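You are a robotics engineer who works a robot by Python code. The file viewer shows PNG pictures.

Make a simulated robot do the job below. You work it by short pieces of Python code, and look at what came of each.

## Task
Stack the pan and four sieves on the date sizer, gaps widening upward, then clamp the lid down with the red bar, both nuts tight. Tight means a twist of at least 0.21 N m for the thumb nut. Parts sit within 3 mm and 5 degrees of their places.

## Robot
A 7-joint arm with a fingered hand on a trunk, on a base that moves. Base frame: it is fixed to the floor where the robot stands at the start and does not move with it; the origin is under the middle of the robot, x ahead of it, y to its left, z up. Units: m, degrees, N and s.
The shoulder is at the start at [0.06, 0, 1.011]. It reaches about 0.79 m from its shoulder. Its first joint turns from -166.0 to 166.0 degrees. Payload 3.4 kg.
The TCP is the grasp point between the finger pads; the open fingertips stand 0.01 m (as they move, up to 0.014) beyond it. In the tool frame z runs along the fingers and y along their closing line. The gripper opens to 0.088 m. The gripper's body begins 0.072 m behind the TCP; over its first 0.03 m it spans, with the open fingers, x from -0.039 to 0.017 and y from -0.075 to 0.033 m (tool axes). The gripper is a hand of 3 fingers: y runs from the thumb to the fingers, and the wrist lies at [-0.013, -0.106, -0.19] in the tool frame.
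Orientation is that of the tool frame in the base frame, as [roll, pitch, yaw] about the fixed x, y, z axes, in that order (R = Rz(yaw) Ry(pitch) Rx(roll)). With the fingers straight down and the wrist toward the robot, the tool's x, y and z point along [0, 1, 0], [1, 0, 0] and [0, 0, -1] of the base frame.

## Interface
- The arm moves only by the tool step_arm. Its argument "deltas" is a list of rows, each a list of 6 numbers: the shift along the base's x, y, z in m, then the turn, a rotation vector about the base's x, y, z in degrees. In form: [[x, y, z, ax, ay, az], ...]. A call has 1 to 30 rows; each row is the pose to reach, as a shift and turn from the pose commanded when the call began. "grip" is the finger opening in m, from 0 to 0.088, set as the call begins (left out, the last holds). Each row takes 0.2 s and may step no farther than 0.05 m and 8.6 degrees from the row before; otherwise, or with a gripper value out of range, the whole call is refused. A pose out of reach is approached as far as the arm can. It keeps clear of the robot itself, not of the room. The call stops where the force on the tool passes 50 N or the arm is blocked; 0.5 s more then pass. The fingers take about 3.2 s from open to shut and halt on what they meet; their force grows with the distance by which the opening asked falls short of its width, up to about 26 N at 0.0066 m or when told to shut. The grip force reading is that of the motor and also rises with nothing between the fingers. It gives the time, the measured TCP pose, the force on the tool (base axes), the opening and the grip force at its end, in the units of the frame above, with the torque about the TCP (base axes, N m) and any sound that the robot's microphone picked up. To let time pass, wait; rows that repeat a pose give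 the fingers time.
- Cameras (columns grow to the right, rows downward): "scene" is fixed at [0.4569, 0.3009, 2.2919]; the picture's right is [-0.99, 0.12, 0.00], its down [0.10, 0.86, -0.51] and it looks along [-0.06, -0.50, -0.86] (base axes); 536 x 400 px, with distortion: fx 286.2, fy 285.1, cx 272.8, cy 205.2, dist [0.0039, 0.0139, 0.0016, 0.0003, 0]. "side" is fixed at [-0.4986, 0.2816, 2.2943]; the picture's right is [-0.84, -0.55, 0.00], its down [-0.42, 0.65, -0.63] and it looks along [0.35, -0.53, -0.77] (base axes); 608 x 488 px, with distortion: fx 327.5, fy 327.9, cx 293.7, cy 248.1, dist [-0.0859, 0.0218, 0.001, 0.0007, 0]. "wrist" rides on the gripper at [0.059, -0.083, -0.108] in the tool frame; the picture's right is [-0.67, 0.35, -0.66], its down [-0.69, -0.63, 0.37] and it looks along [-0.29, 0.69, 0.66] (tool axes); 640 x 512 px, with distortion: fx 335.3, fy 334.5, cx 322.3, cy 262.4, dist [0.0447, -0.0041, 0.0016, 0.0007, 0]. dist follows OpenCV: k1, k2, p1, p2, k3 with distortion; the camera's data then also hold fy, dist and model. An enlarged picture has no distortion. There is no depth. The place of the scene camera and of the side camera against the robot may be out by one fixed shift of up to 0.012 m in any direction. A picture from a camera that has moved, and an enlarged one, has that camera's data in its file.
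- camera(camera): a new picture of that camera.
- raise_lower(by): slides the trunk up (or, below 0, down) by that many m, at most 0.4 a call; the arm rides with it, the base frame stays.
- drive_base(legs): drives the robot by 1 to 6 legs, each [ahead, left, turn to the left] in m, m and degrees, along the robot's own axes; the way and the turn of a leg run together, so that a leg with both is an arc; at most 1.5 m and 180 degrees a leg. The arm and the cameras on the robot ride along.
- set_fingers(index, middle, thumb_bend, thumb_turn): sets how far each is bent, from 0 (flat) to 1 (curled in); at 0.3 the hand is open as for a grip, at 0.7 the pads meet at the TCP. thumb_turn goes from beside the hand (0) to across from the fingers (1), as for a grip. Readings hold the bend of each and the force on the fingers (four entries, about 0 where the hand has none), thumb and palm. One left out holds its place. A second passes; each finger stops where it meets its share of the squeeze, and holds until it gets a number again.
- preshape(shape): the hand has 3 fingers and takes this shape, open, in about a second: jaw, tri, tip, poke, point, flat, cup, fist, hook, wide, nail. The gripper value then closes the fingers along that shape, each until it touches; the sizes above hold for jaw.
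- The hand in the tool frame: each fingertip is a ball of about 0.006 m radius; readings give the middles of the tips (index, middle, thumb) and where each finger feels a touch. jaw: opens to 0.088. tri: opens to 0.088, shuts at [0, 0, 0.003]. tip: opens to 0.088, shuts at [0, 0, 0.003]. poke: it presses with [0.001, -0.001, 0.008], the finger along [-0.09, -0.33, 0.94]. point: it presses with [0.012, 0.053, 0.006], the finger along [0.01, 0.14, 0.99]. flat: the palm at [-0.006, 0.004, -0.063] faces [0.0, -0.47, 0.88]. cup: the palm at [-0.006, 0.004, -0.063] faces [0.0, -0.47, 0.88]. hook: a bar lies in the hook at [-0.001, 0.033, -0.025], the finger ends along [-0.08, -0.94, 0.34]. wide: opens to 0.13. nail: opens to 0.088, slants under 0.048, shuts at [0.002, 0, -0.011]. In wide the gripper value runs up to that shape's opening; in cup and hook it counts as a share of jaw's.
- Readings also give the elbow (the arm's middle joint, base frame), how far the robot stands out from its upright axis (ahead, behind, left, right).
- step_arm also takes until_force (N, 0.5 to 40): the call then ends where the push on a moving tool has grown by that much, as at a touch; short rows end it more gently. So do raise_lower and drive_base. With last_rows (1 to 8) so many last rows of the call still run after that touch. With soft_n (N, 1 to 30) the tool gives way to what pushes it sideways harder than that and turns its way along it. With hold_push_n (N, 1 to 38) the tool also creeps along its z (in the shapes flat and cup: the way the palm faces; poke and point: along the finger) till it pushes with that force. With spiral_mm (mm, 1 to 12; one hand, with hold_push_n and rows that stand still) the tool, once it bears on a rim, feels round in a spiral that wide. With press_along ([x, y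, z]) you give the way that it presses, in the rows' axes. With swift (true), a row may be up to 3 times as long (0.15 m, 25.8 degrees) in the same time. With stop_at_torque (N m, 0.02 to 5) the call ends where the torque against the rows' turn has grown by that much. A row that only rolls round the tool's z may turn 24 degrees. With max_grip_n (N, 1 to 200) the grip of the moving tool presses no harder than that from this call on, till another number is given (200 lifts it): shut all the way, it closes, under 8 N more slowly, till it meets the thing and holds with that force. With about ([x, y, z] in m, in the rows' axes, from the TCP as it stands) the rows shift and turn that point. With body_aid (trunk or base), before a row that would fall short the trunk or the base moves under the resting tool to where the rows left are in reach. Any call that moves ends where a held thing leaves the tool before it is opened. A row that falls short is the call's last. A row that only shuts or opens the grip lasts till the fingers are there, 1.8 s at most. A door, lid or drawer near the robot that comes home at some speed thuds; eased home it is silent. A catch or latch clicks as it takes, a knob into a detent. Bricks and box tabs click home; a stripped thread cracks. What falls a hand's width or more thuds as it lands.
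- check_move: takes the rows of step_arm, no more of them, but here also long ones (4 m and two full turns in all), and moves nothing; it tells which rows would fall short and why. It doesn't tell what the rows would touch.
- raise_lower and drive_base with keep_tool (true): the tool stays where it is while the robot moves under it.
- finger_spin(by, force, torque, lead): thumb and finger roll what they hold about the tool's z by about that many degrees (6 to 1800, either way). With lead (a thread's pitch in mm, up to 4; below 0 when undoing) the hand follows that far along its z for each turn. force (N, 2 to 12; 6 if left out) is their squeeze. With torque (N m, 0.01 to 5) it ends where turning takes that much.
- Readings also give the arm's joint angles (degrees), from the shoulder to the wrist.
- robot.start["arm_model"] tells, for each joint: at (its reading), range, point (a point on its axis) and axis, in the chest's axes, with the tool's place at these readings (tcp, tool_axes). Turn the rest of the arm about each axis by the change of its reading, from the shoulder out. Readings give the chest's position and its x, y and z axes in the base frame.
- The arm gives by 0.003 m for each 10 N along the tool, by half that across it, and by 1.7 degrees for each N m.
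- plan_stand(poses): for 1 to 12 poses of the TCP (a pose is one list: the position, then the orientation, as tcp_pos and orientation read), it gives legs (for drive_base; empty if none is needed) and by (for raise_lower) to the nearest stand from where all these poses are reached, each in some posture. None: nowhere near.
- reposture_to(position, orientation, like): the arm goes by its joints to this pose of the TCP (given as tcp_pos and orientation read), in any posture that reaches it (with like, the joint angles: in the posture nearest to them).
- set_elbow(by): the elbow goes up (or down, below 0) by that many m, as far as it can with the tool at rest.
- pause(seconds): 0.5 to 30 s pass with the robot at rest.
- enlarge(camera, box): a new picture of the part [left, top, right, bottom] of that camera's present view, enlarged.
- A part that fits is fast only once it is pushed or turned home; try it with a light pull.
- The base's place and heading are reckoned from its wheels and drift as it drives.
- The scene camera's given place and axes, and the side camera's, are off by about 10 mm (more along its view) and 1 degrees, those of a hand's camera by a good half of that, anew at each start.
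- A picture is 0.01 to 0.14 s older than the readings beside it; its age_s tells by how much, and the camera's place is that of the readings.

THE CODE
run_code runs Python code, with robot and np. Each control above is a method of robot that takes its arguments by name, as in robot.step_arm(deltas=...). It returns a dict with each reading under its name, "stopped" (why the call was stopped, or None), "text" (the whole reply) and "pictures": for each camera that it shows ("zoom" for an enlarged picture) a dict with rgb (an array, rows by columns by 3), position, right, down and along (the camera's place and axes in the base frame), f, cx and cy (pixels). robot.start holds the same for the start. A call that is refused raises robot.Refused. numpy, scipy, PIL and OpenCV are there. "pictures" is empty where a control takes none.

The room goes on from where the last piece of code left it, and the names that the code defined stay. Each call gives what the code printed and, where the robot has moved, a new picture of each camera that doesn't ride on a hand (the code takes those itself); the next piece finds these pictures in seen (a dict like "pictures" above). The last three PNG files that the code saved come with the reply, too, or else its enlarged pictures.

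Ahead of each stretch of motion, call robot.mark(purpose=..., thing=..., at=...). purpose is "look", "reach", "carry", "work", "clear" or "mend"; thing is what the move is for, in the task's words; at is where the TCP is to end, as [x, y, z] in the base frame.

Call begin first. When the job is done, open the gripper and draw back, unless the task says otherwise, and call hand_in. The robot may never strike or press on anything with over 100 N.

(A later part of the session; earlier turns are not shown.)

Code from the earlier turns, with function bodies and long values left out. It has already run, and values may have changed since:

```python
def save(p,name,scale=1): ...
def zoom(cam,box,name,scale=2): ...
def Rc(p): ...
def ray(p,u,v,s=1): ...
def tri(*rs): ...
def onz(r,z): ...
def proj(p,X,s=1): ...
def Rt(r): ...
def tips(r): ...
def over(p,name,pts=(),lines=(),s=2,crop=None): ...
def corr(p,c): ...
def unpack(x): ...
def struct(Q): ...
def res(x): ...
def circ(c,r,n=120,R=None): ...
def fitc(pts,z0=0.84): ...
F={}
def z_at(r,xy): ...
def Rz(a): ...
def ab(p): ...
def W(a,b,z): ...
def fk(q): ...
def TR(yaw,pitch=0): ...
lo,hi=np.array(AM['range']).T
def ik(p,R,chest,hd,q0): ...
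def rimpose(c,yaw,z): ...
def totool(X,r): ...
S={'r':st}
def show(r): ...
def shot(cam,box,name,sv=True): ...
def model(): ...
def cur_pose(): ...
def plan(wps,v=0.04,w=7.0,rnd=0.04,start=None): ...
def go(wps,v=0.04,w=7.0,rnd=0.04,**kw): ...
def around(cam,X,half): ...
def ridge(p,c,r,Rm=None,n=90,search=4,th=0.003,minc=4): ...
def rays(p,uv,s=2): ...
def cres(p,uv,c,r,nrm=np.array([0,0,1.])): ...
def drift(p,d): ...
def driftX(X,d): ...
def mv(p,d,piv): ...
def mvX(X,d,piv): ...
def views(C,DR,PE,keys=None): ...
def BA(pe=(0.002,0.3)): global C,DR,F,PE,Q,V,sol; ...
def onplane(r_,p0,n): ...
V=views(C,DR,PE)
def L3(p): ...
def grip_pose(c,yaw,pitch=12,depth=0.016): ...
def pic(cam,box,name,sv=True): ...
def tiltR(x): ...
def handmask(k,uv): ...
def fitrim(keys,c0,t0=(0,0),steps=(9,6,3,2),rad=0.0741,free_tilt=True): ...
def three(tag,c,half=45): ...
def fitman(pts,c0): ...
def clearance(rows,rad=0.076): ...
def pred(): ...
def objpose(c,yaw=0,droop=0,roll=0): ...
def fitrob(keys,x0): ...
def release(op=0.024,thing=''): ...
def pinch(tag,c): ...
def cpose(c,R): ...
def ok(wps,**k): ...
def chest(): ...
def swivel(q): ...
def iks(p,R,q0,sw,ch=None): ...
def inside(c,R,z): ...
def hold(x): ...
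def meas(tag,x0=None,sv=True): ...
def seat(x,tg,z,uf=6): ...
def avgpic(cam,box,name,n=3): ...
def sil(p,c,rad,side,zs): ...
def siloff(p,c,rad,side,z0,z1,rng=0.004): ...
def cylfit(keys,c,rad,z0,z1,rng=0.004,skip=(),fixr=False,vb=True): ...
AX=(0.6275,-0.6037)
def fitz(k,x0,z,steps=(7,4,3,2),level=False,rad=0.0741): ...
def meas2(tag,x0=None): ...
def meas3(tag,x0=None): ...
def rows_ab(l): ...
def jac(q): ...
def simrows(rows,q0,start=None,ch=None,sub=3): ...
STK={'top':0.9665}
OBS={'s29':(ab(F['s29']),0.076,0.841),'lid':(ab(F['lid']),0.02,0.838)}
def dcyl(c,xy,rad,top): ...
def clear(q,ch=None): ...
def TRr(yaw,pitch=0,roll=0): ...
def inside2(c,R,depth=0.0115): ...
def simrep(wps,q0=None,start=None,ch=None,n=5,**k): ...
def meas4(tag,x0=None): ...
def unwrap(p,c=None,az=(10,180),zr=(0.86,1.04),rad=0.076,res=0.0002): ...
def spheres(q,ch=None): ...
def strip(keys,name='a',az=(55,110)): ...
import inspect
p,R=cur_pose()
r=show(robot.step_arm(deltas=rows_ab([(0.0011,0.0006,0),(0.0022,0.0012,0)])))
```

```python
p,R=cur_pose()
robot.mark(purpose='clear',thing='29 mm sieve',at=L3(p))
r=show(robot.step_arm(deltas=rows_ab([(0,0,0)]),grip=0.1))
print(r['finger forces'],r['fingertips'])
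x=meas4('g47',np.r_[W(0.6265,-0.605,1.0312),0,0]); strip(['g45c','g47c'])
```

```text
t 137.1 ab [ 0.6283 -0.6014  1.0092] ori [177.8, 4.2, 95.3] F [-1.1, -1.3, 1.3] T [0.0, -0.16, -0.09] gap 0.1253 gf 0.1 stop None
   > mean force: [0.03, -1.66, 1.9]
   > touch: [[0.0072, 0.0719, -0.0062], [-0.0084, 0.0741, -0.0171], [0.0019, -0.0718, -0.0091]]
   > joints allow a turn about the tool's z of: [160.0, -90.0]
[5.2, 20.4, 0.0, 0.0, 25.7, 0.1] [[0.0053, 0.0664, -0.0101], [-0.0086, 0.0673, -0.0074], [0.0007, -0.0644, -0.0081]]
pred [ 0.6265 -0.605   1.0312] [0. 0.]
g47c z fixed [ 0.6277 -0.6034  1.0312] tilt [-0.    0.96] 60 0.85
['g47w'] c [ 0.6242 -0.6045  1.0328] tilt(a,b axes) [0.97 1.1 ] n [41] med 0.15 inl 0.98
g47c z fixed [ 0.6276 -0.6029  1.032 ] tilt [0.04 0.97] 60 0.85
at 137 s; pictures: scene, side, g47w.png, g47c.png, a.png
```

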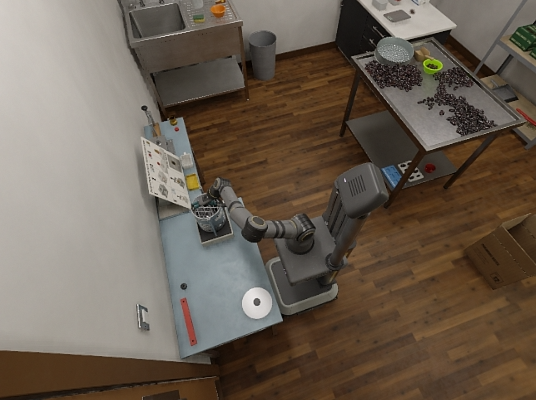

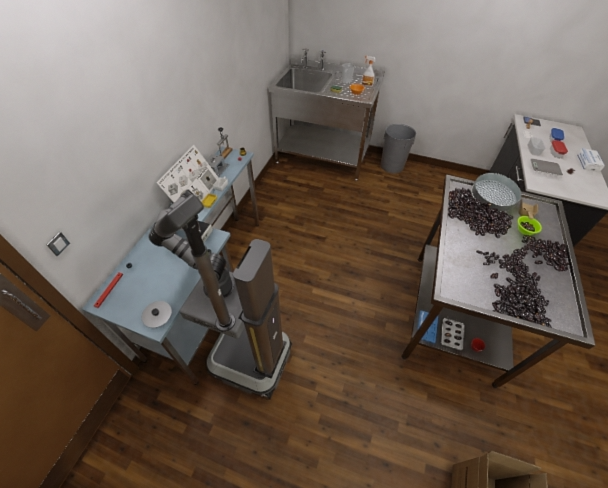

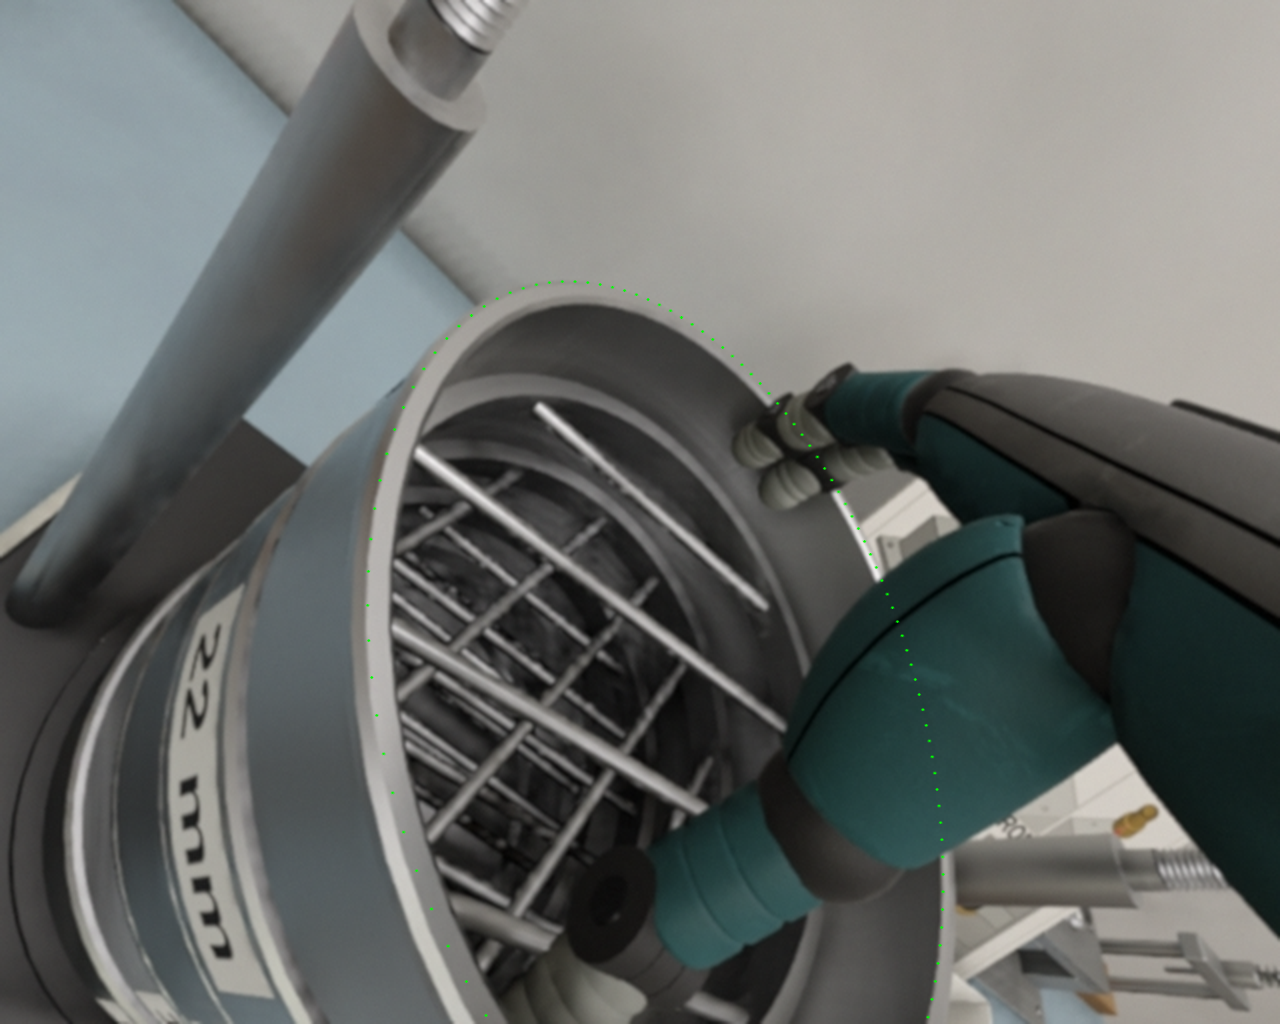

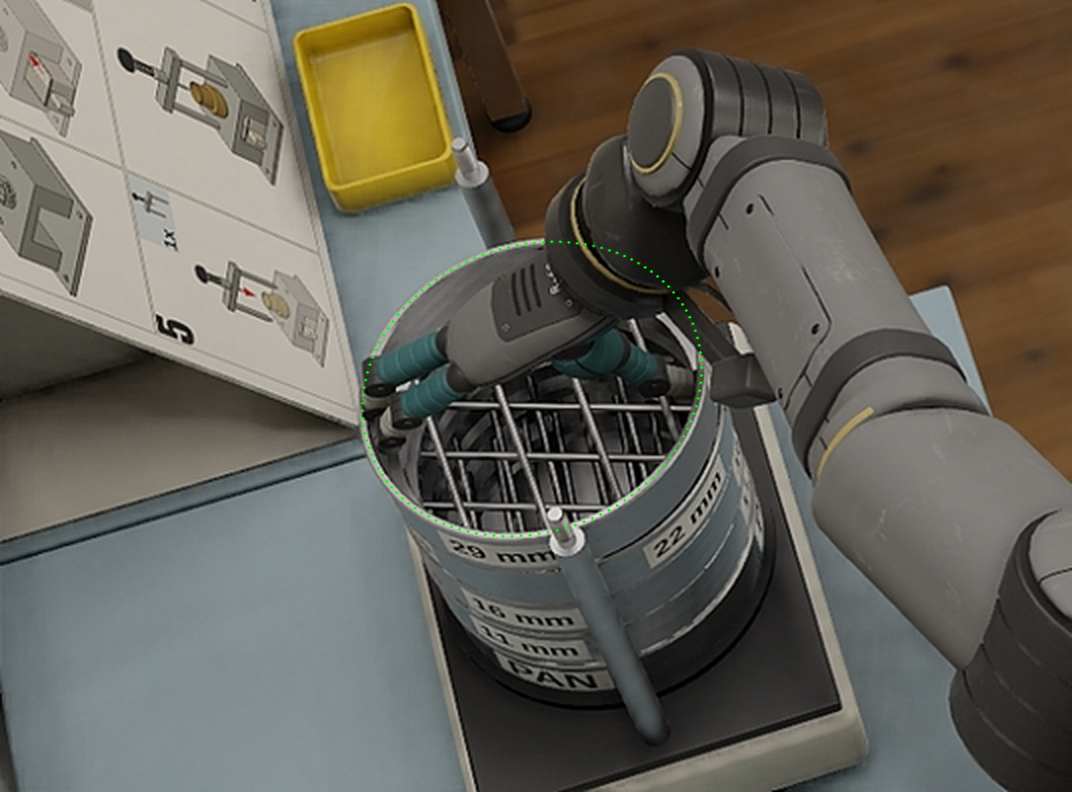

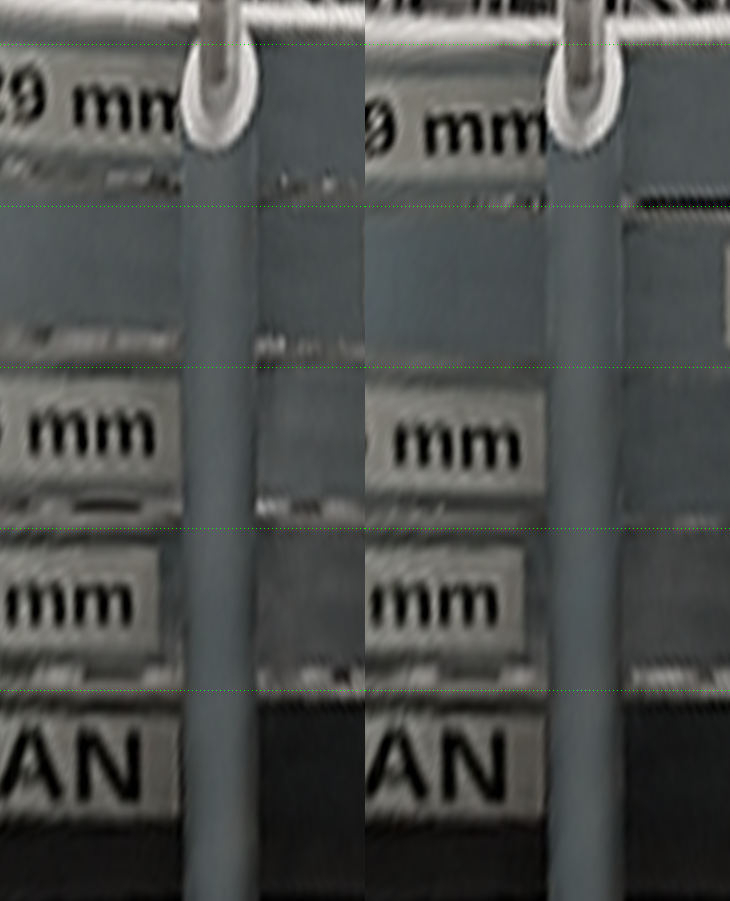

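```python
p,R=cur_pose()
robot.mark(purpose='mend',thing='29 mm sieve',at=L3(p+W(0,-0.001,0.004)))
r=show(robot.step_arm(deltas=rows_ab([(0,-0.0005,0),(0,-0.001,0)]),grip=0.128))
print(r['finger forces'],r['fingertips'])
r=show(robot.step_arm(deltas=rows_ab([(0,0,0.0005*max(i-2,0.2*i)) for i in range(1,11)]),grip=0.1))
print(r['finger forces'],r['fingertips'])
x=meas4('g48',np.r_[W(0.6275,-0.6035,1.0312),0,0]); strip(['g47c','g48c'])
```

```text
t 138.2 ab [ 0.6266 -0.6001  1.0082] ori [178.3, 4.2, 95.3] F [-1.2, 0.4, -2.5] T [-0.01, 0.01, 0.0] gap 0.1275 gf 0.1 stop None
   > touch: [[0.008, 0.0742, -0.0081], [-0.0103, 0.0747, -0.0195], [0.002, -0.0698, -0.0071]]
   > joints allow a turn about the tool's z of: [160.0, -90.0]
[9.7, 22.0, 0.0, 0.0, 32.3, 0.1] [[0.0051, 0.0678, -0.0106], [-0.0093, 0.0677, -0.0091], [-0.0004, -0.0629, -0.0079]]
t 141.4 ab [ 0.6274 -0.6016  1.011 ] ori [178.3, 4.2, 95.3] F [-0.1, 0.7, -0.2] T [0.06, -0.03, 0.0] gap 0.1001 gf 0.0 stop None
   > joints allow a turn about the tool's z of: [160.0, -90.0]
[0.1, 0.0, 0.0, 0.0, 0.1, 0.0] [[0.0045, 0.0545, -0.0008], [-0.0091, 0.0563, 0.0003], [0.0001, -0.056, -0.0024]]
pred [ 0.6275 -0.6035  1.0312] [0. 0.]
g48c z fixed [ 0.6292 -0.6023  1.0312] tilt [-0.06 -0.03] 69 0.84
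['g48w'] c [ 0.6255 -0.6034  1.0313] tilt(a,b axes) [ 0.75 -0.19] n [43] med 0.16 inl 1.0
g48c z fixed [ 0.6292 -0.6023  1.0313] tilt [-0.05 -0.05] 69 0.83
at 141 s; pictures: scene, side, g48w.png, g48c.png, a.png
```

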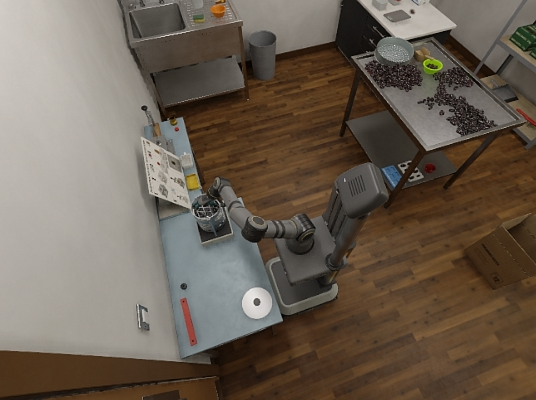

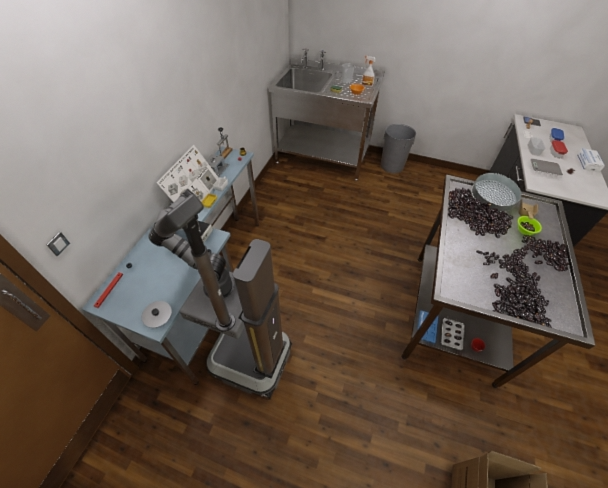

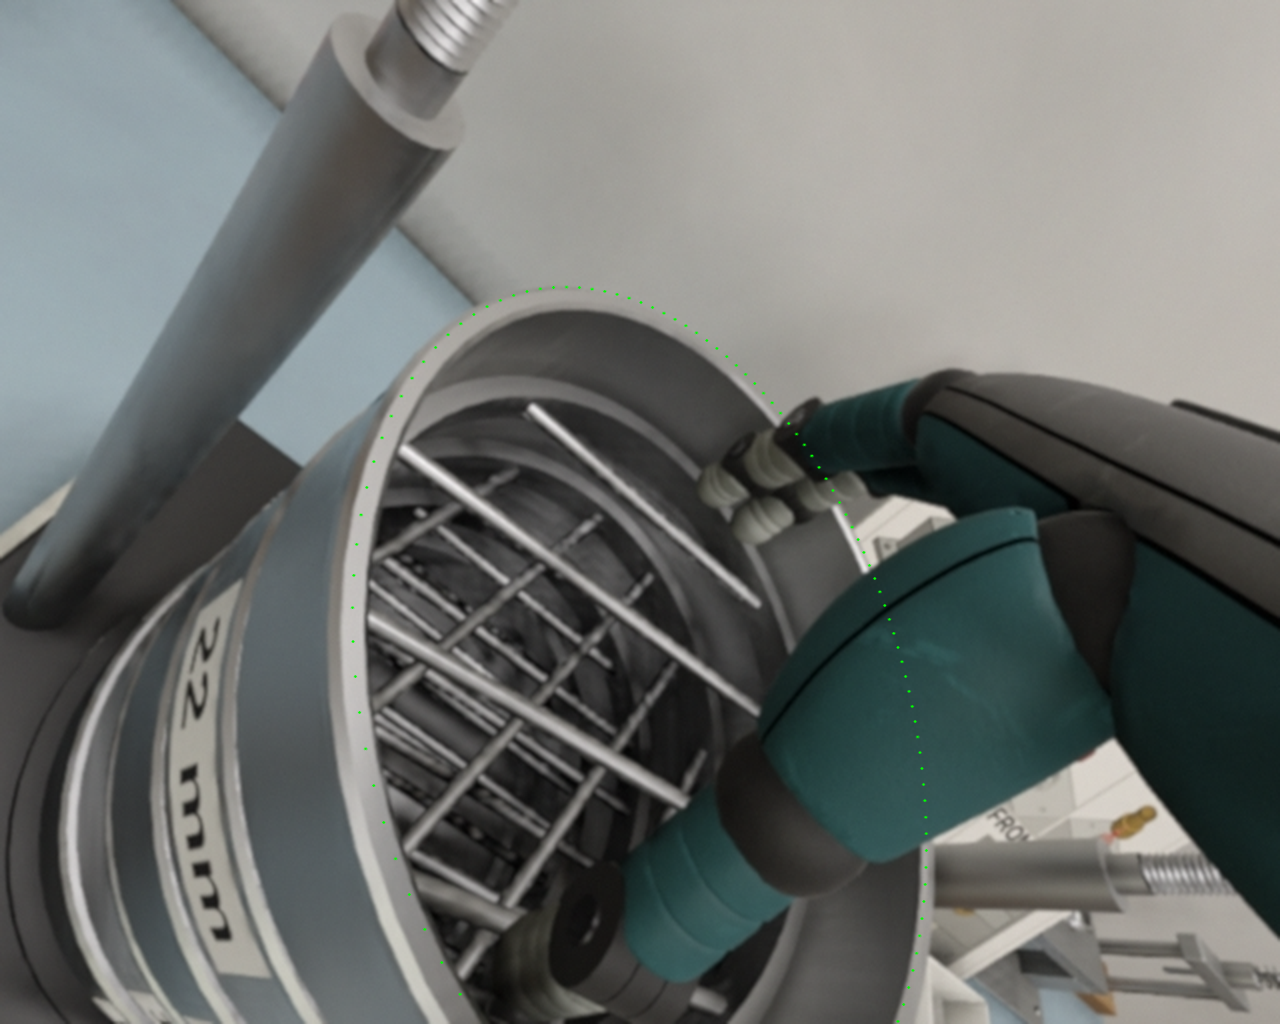

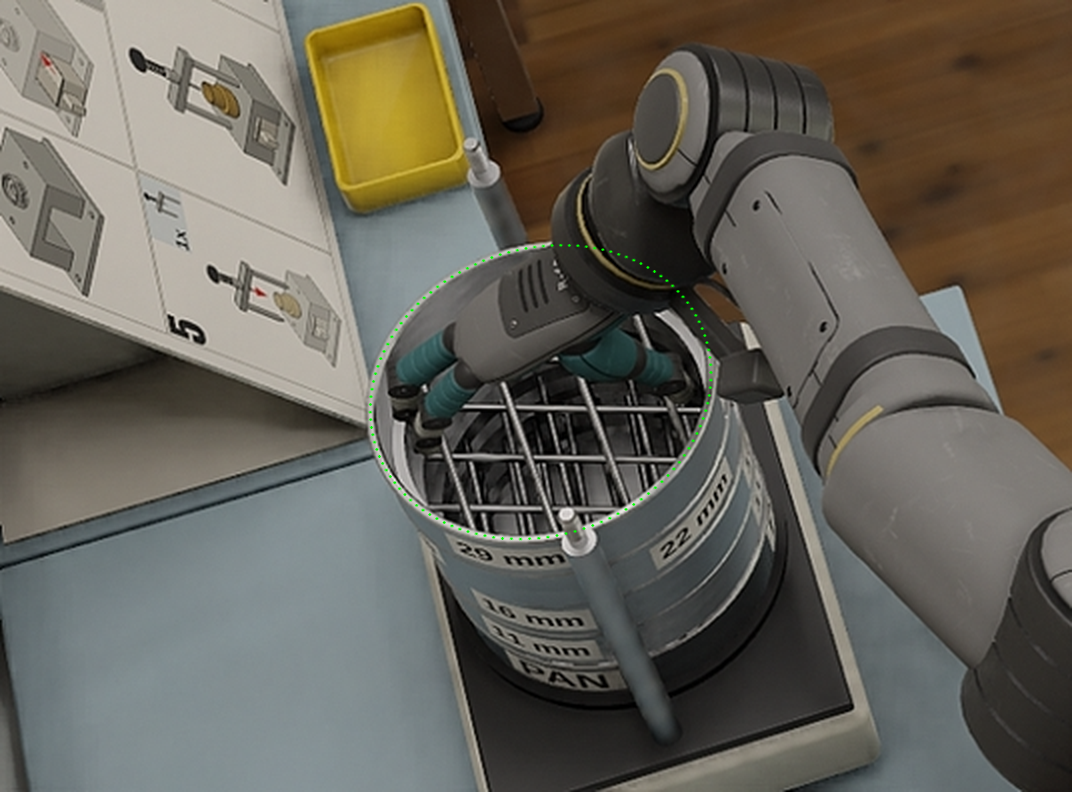

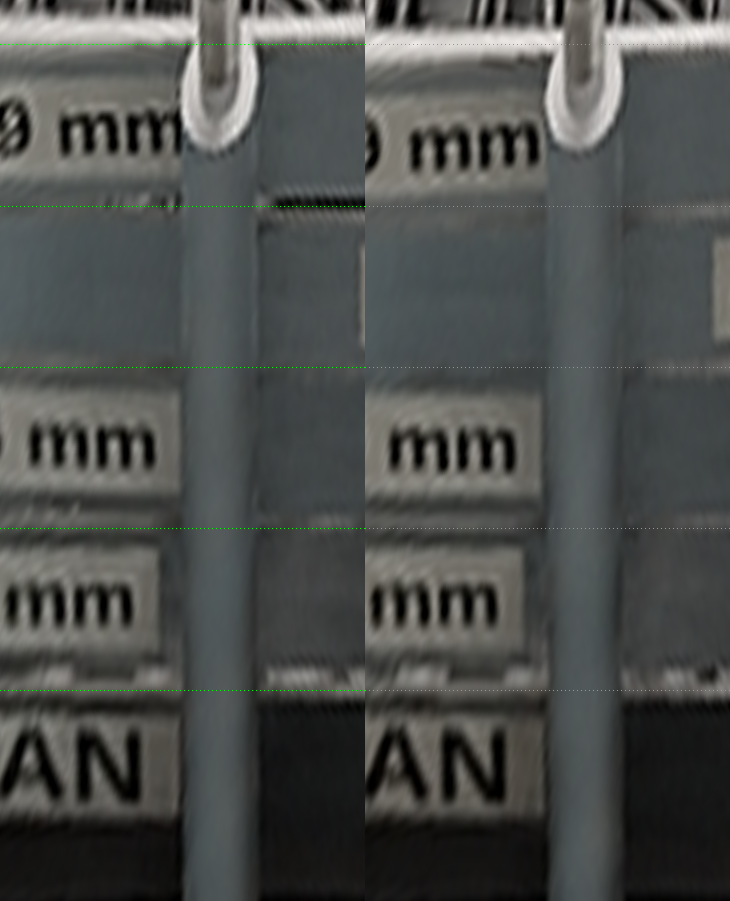

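```python
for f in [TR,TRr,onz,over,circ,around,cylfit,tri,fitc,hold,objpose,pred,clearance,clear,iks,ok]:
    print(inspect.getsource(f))
v=V['g48w']
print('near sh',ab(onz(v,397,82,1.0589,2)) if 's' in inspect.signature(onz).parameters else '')
print('far sh',ab(onz(v,1113,876,1.0589,2)))
print(F['lid'],F['knob'])
pic('scene',around('scene',W(0.518,-0.102,0.82),25),'lidc'); pic('side',around('side',W(0.518,-0.102,0.82),25),'lids');
```

```text
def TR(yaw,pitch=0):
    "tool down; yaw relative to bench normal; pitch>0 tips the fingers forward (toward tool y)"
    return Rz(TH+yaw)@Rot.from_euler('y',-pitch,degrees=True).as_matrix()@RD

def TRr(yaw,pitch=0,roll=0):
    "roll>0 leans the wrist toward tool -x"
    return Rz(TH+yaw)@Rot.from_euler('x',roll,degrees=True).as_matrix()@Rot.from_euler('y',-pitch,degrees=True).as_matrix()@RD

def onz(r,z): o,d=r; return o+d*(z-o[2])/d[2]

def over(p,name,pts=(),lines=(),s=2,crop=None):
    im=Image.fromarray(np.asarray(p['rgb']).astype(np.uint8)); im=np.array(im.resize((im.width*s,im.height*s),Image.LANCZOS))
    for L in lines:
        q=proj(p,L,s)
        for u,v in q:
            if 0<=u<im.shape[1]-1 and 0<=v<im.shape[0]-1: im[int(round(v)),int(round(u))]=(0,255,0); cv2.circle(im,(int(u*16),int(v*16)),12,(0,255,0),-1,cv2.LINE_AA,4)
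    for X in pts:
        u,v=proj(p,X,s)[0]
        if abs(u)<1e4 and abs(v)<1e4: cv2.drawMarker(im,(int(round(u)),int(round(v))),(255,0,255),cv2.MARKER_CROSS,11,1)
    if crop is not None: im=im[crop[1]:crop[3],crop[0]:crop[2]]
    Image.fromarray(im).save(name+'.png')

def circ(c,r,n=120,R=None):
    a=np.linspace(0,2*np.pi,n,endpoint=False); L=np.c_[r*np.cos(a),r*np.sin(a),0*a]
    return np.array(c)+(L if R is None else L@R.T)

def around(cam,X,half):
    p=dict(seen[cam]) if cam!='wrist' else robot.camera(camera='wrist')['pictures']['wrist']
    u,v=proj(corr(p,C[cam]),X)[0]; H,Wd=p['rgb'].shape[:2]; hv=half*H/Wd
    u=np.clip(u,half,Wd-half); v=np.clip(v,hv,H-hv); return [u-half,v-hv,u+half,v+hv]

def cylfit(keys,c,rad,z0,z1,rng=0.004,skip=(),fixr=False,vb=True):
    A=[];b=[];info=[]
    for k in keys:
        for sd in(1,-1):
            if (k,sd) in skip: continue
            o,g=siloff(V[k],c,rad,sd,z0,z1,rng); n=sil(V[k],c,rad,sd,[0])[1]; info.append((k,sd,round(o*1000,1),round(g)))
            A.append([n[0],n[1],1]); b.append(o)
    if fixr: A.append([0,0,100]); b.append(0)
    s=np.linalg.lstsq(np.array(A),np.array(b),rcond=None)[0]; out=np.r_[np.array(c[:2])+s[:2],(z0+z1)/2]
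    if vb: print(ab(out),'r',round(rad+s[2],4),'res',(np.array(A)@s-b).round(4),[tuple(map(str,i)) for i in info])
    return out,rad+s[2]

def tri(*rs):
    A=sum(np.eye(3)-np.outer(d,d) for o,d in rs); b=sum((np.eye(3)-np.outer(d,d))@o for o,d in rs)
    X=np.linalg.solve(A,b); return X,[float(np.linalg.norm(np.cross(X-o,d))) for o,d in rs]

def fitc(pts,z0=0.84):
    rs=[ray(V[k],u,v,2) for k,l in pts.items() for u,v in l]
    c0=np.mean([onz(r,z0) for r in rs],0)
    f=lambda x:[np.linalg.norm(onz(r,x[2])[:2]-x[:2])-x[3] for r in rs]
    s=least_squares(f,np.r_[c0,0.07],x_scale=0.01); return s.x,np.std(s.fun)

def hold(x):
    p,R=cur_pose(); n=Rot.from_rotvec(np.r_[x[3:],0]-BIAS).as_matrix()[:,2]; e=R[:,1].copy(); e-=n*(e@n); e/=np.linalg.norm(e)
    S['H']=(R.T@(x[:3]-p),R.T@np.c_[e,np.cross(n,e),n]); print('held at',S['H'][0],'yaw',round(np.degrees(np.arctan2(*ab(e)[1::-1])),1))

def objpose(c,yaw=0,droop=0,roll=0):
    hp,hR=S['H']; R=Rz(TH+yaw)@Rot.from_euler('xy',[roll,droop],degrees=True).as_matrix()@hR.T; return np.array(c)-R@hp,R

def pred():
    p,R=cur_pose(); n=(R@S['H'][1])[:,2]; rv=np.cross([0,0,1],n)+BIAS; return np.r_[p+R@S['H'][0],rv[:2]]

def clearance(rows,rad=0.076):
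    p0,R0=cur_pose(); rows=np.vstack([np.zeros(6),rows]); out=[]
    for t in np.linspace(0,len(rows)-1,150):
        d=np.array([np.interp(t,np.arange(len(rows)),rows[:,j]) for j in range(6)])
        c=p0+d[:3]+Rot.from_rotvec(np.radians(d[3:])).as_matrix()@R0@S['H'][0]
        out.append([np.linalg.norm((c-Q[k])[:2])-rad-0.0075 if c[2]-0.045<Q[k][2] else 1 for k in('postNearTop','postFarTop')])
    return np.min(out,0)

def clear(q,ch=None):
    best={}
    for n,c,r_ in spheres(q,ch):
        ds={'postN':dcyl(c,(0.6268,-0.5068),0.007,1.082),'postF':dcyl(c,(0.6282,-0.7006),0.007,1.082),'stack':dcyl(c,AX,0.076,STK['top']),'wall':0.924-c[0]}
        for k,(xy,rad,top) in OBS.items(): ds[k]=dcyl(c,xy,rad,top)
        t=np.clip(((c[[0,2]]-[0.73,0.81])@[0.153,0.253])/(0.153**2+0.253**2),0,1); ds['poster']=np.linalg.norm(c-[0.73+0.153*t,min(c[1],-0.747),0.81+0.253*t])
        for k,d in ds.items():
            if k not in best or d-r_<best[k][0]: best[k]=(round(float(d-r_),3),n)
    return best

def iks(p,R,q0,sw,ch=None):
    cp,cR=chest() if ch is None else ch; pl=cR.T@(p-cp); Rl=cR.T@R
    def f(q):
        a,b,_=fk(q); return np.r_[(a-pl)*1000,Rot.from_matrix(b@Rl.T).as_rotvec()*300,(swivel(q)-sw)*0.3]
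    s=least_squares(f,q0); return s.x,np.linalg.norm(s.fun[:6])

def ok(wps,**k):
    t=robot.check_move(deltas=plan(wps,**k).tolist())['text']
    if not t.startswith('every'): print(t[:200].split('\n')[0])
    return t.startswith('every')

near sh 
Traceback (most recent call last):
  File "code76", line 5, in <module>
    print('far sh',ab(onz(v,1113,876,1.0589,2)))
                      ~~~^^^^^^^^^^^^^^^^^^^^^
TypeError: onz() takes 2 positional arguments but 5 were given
at 141 s; pictures: none, as the robot has not moved
```

```python
v=V['g48w']; print('cam',ab(v['position']))
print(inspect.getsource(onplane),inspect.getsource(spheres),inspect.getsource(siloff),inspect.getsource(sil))
for nm,P,z0,z1 in (('near',(0.6268-0.003,-0.5068-0.0015),0.98,1.05),('far',(0.6282-0.003,-0.7006-0.0015),1.025,1.055)):
    for sd in (1,-1):
        o,g=siloff(v,W(*P,0),0.007,sd,z0,z1,0.004); print(nm,sd,round(o*1000,1),round(g),ab(sil(v,W(*P,0),0.007,sd,[0])[1]))
print(F['lid'],F['knob'],OBS)
pic('scene',around('scene',W(0.518,-0.102,0.82),25),'lidc'); pic('side',around('side',W(0.518,-0.102,0.82),25),'lids');
```

```text
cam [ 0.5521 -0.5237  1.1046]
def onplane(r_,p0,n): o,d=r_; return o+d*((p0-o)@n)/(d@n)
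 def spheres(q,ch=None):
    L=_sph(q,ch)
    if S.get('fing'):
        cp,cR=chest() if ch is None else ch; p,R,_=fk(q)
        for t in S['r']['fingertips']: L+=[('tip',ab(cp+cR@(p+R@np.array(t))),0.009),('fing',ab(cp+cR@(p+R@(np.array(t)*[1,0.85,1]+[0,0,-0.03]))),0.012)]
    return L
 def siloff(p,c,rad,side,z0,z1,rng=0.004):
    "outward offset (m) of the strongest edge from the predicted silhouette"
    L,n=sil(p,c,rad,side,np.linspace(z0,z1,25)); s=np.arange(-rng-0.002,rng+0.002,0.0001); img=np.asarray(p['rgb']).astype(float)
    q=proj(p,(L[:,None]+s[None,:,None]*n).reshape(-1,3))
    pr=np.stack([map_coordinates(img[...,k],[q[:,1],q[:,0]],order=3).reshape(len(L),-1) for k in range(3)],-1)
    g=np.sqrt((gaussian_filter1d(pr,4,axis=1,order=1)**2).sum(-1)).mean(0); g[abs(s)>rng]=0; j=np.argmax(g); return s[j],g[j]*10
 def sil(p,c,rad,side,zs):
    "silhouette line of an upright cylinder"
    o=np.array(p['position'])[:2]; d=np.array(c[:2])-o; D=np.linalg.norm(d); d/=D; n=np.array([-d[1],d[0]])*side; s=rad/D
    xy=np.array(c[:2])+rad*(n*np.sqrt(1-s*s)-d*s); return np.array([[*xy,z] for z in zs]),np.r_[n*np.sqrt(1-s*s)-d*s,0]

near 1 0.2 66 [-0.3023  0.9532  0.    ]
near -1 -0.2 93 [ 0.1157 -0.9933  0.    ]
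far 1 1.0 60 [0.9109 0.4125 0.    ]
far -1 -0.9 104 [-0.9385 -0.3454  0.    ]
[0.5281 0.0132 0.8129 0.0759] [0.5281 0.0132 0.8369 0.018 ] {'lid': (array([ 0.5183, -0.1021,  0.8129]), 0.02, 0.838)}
at 141 s; pictures: lidc.png, lids.png
```

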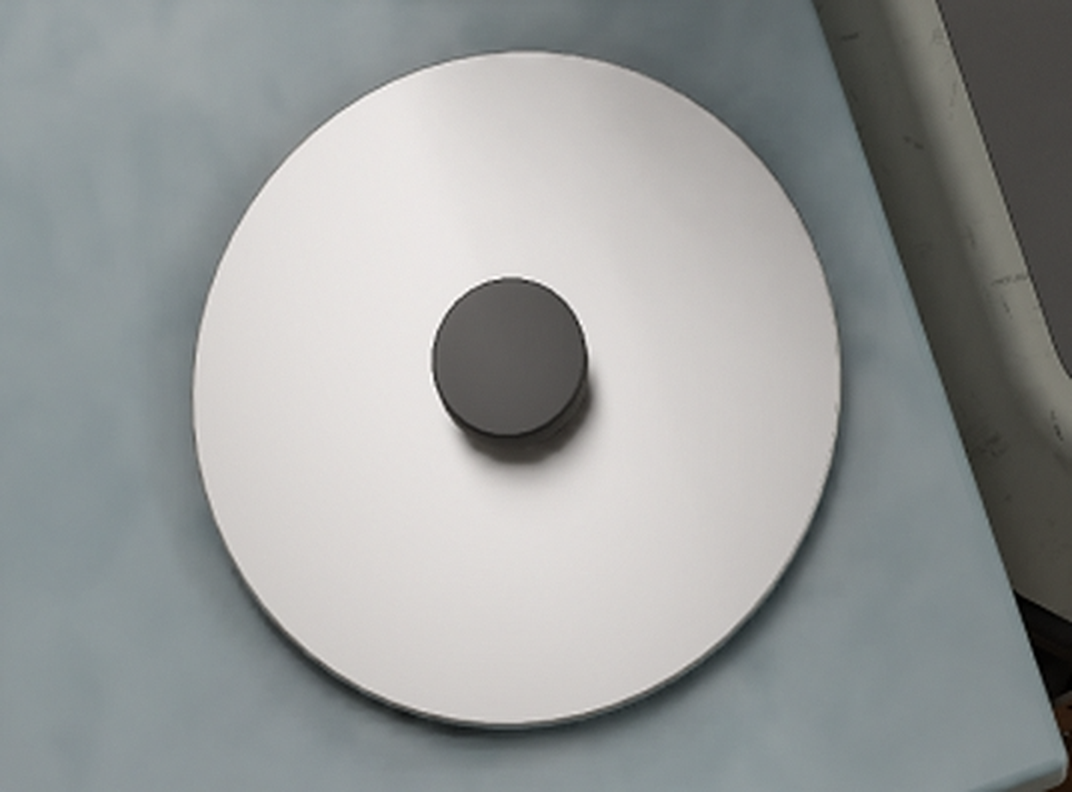

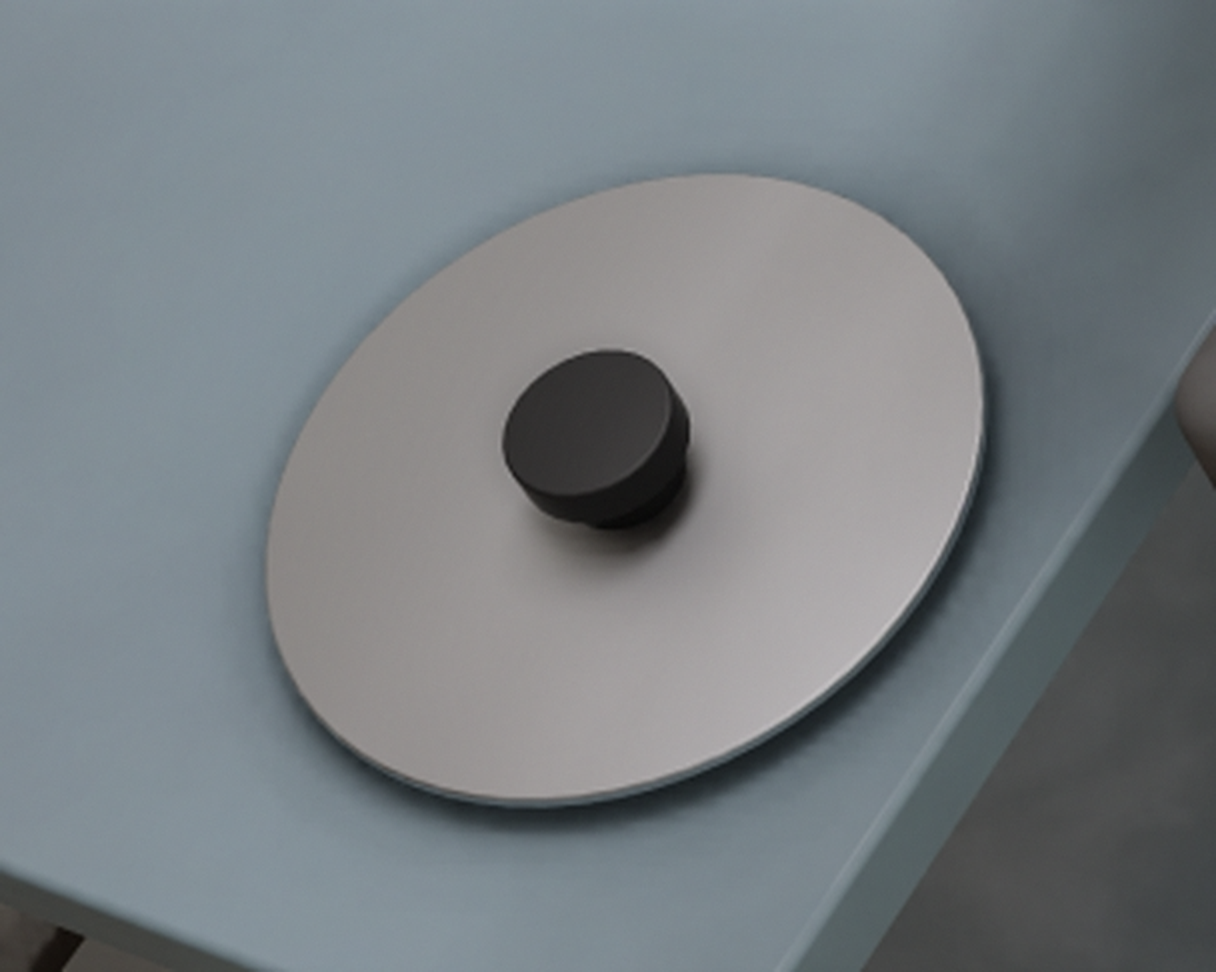

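```python
STK['top']=1.0312; S['fing']=True; OBS.clear()
p,R=cur_pose()
print(S['r']['joint angles'],lo,hi)
for yaw in (-30,-15,0,15):
    Rl=TR(yaw)
    wps=[(W(0.632,-0.602,1.13),R),(W(0.68,-0.42,1.125),TR(yaw*0.3-5)),(W(0.62,-0.16,0.99),TR(yaw*0.8)),(W(0.5173,-0.1031,0.92),Rl),(W(0.5173,-0.1031,0.875),Rl)]
    print(yaw,ok(wps)); qs=simrep(wps)
    best={}
    for i,q in enumerate(qs[5:]):
        for kk,vv in clear(q).items():
            if kk not in best or vv[0]<best[kk][0]: best[kk]=(*vv,i//2+3)
    print(best)
    Rp=TR(-10)
    wp2=[(W(0.53,-0.11,0.92),Rl),(W(0.64,-0.2,1.09),Rl),(W(0.66,-0.4,1.14),Rp),(W(0.6275,-0.6037,1.14),Rp),(W(0.6275,-0.6037,1.06),Rp)]
    simrep(wp2,q0=qs[-1],start=wps[-1])
```

```text
[-10.6, 54.1, -79.3, 100.3, 95.6, 65.6, -89.9] [-164.  -84. -147.    2. -164. -115. -172.] [164. 118. 147. 147. 164. 115. 172.]
-30 True
rows 22 end [-125.  100.  -84.  130.   84.   58.   30.] sw -97 lim margin [39. 18. 39. 16. 69. 41. 83.] maxstep 9 {'postN': (0.042, 'tip', 6), 'stack': (-0.021, 'tip', 1)}
{'postN': (0.042, 'tip', 6), 'postF': (0.086, 'tip', 3), 'stack': (0.055, 'tip', 3), 'wall': (0.187, 'tip', 8), 'poster': (0.218, 'tip', 3)}
rows 21 end [ -7.  45. -76.  93.  82.  66. -77.] sw -46 lim margin [39. 19. 33. 16. 81. 43. 95.] maxstep 11 {'stack': (0.019, 'tip', 21)}
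-15 True
rows 22 end [-126.   91.  -81.  136.   94.   48.    6.] sw -89 lim margin [38. 27. 40. 10. 69. 41. 83.] maxstep 9 {'postN': (0.042, 'tip', 6), 'stack': (-0.021, 'tip', 1)}
{'postN': (0.042, 'tip', 6), 'postF': (0.086, 'tip', 3), 'stack': (0.055, 'tip', 3), 'wall': (0.186, 'tip', 8), 'poster': (0.218, 'tip', 3)}
rows 21 end [ -7.  46. -77.  93.  82.  67. -77.] sw -47 lim margin [38. 27. 34. 10. 71. 42. 95.] maxstep 11 {'stack': (0.019, 'tip', 21)}
0 True
rows 22 end [-123.   82.  -78.  141.  110.   42.  -25.] sw -81 lim margin [39. 36. 41.  5. 54. 41. 83.] maxstep 8 {'postN': (0.042, 'tip', 6), 'stack': (-0.021, 'tip', 1)}
{'postN': (0.042, 'tip', 6), 'postF': (0.086, 'tip', 3), 'stack': (0.055, 'tip', 3), 'wall': (0.185, 'tip', 8), 'poster': (0.218, 'tip', 3)}
rows 21 end [ -7.  47. -78.  93.  83.  67. -78.] sw -49 lim margin [41. 36. 35.  6. 56. 41. 94.] maxstep 11 {'stack': (0.019, 'tip', 21)}
15 True
rows 22 end [-118.   75.  -77.  144.  124.   45.  -57.] sw -73 lim margin [44. 43. 43.  3. 40. 40. 83.] maxstep 8 {'postN': (0.042, 'tip', 6), 'stack': (-0.021, 'tip', 1)}
{'postN': (0.042, 'tip', 6), 'postF': (0.086, 'tip', 3), 'stack': (0.055, 'tip', 3), 'wall': (0.184, 'tip', 8), 'poster': (0.218, 'tip', 3)}
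rows 21 end [ -8.  48. -79.  93.  84.  68. -78.] sw -50 lim margin [46. 43. 36.  3. 42. 41. 94.] maxstep 11 {'stack': (0.019, 'tip', 21)}
at 141 s; pictures: scene, side
```

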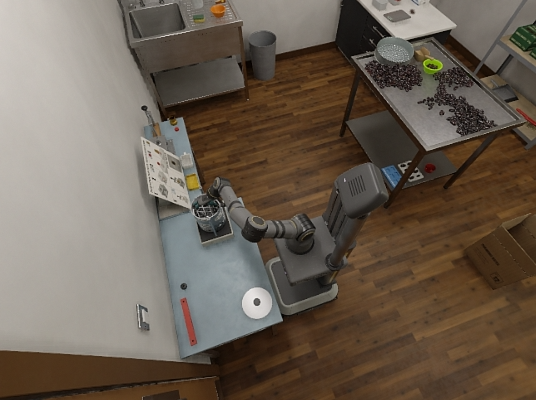

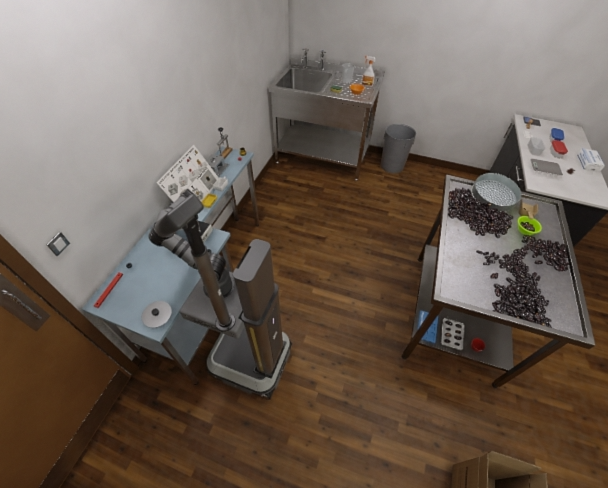

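```python
p,R=cur_pose(); yaw=-25; Rl=TR(yaw)
wps=[(W(0.630,-0.602,1.125),R),(W(0.68,-0.42,1.12),TR(yaw*0.3-5)),(W(0.62,-0.16,0.99),TR(yaw*0.8)),(W(0.5173,-0.1031,0.905),Rl),(W(0.5173,-0.1031,0.86),Rl)]
robot.mark(purpose='reach',thing='lid',at=L3(W(0.5173,-0.1031,0.829)))
r=go(wps,grip=0.06); print(r['joint angles'],r['fingertips'])
pic('wrist',None,'l1w',False)
c=F['lid'];k=F['knob']
over(V['l1w'],'l1w',[],[circ(c[:3],c[3]),circ(k[:3],k[3],40)])
pic('side',around('side',W(0.518,-0.102,0.85),30),'l1s',False); over(V['l1s'],'l1s',tips(r),[circ(k[:3],k[3],40)])
pic('scene',around('scene',W(0.6275,-0.6037,0.98),36),'k1c',False); over(V['k1c'],'k1c',[],[circ(W(*AX[:2],1.0312),0.0741)])
fitz('k1c',np.r_[W(0.629,-0.602,1.0312),0,0],1.0312);
```

```text
t 148.1 ab [ 0.5172 -0.1023  0.8627] ori [179.7, 0.1, 77.5] F [-0.3, -0.4, -1.0] T [0.01, 0.0, 0.02] gap 0.0595 gf 0.1 stop None
   > joints allow a turn about the tool's z of: [160.0, -10.0]
[-74.7, 29.5, -25.4, 131.4, -62.7, 27.5, 136.2] [[0.0052, 0.0364, 0.0038], [-0.0088, 0.0356, 0.0025], [0.0, -0.0368, 0.0015]]
k1c z fixed [ 0.6291 -0.6023  1.0312] tilt [0.1  0.28] 89 1.0
at 148 s; pictures: scene, side, l1w.png, l1s.png, k1c.png
```

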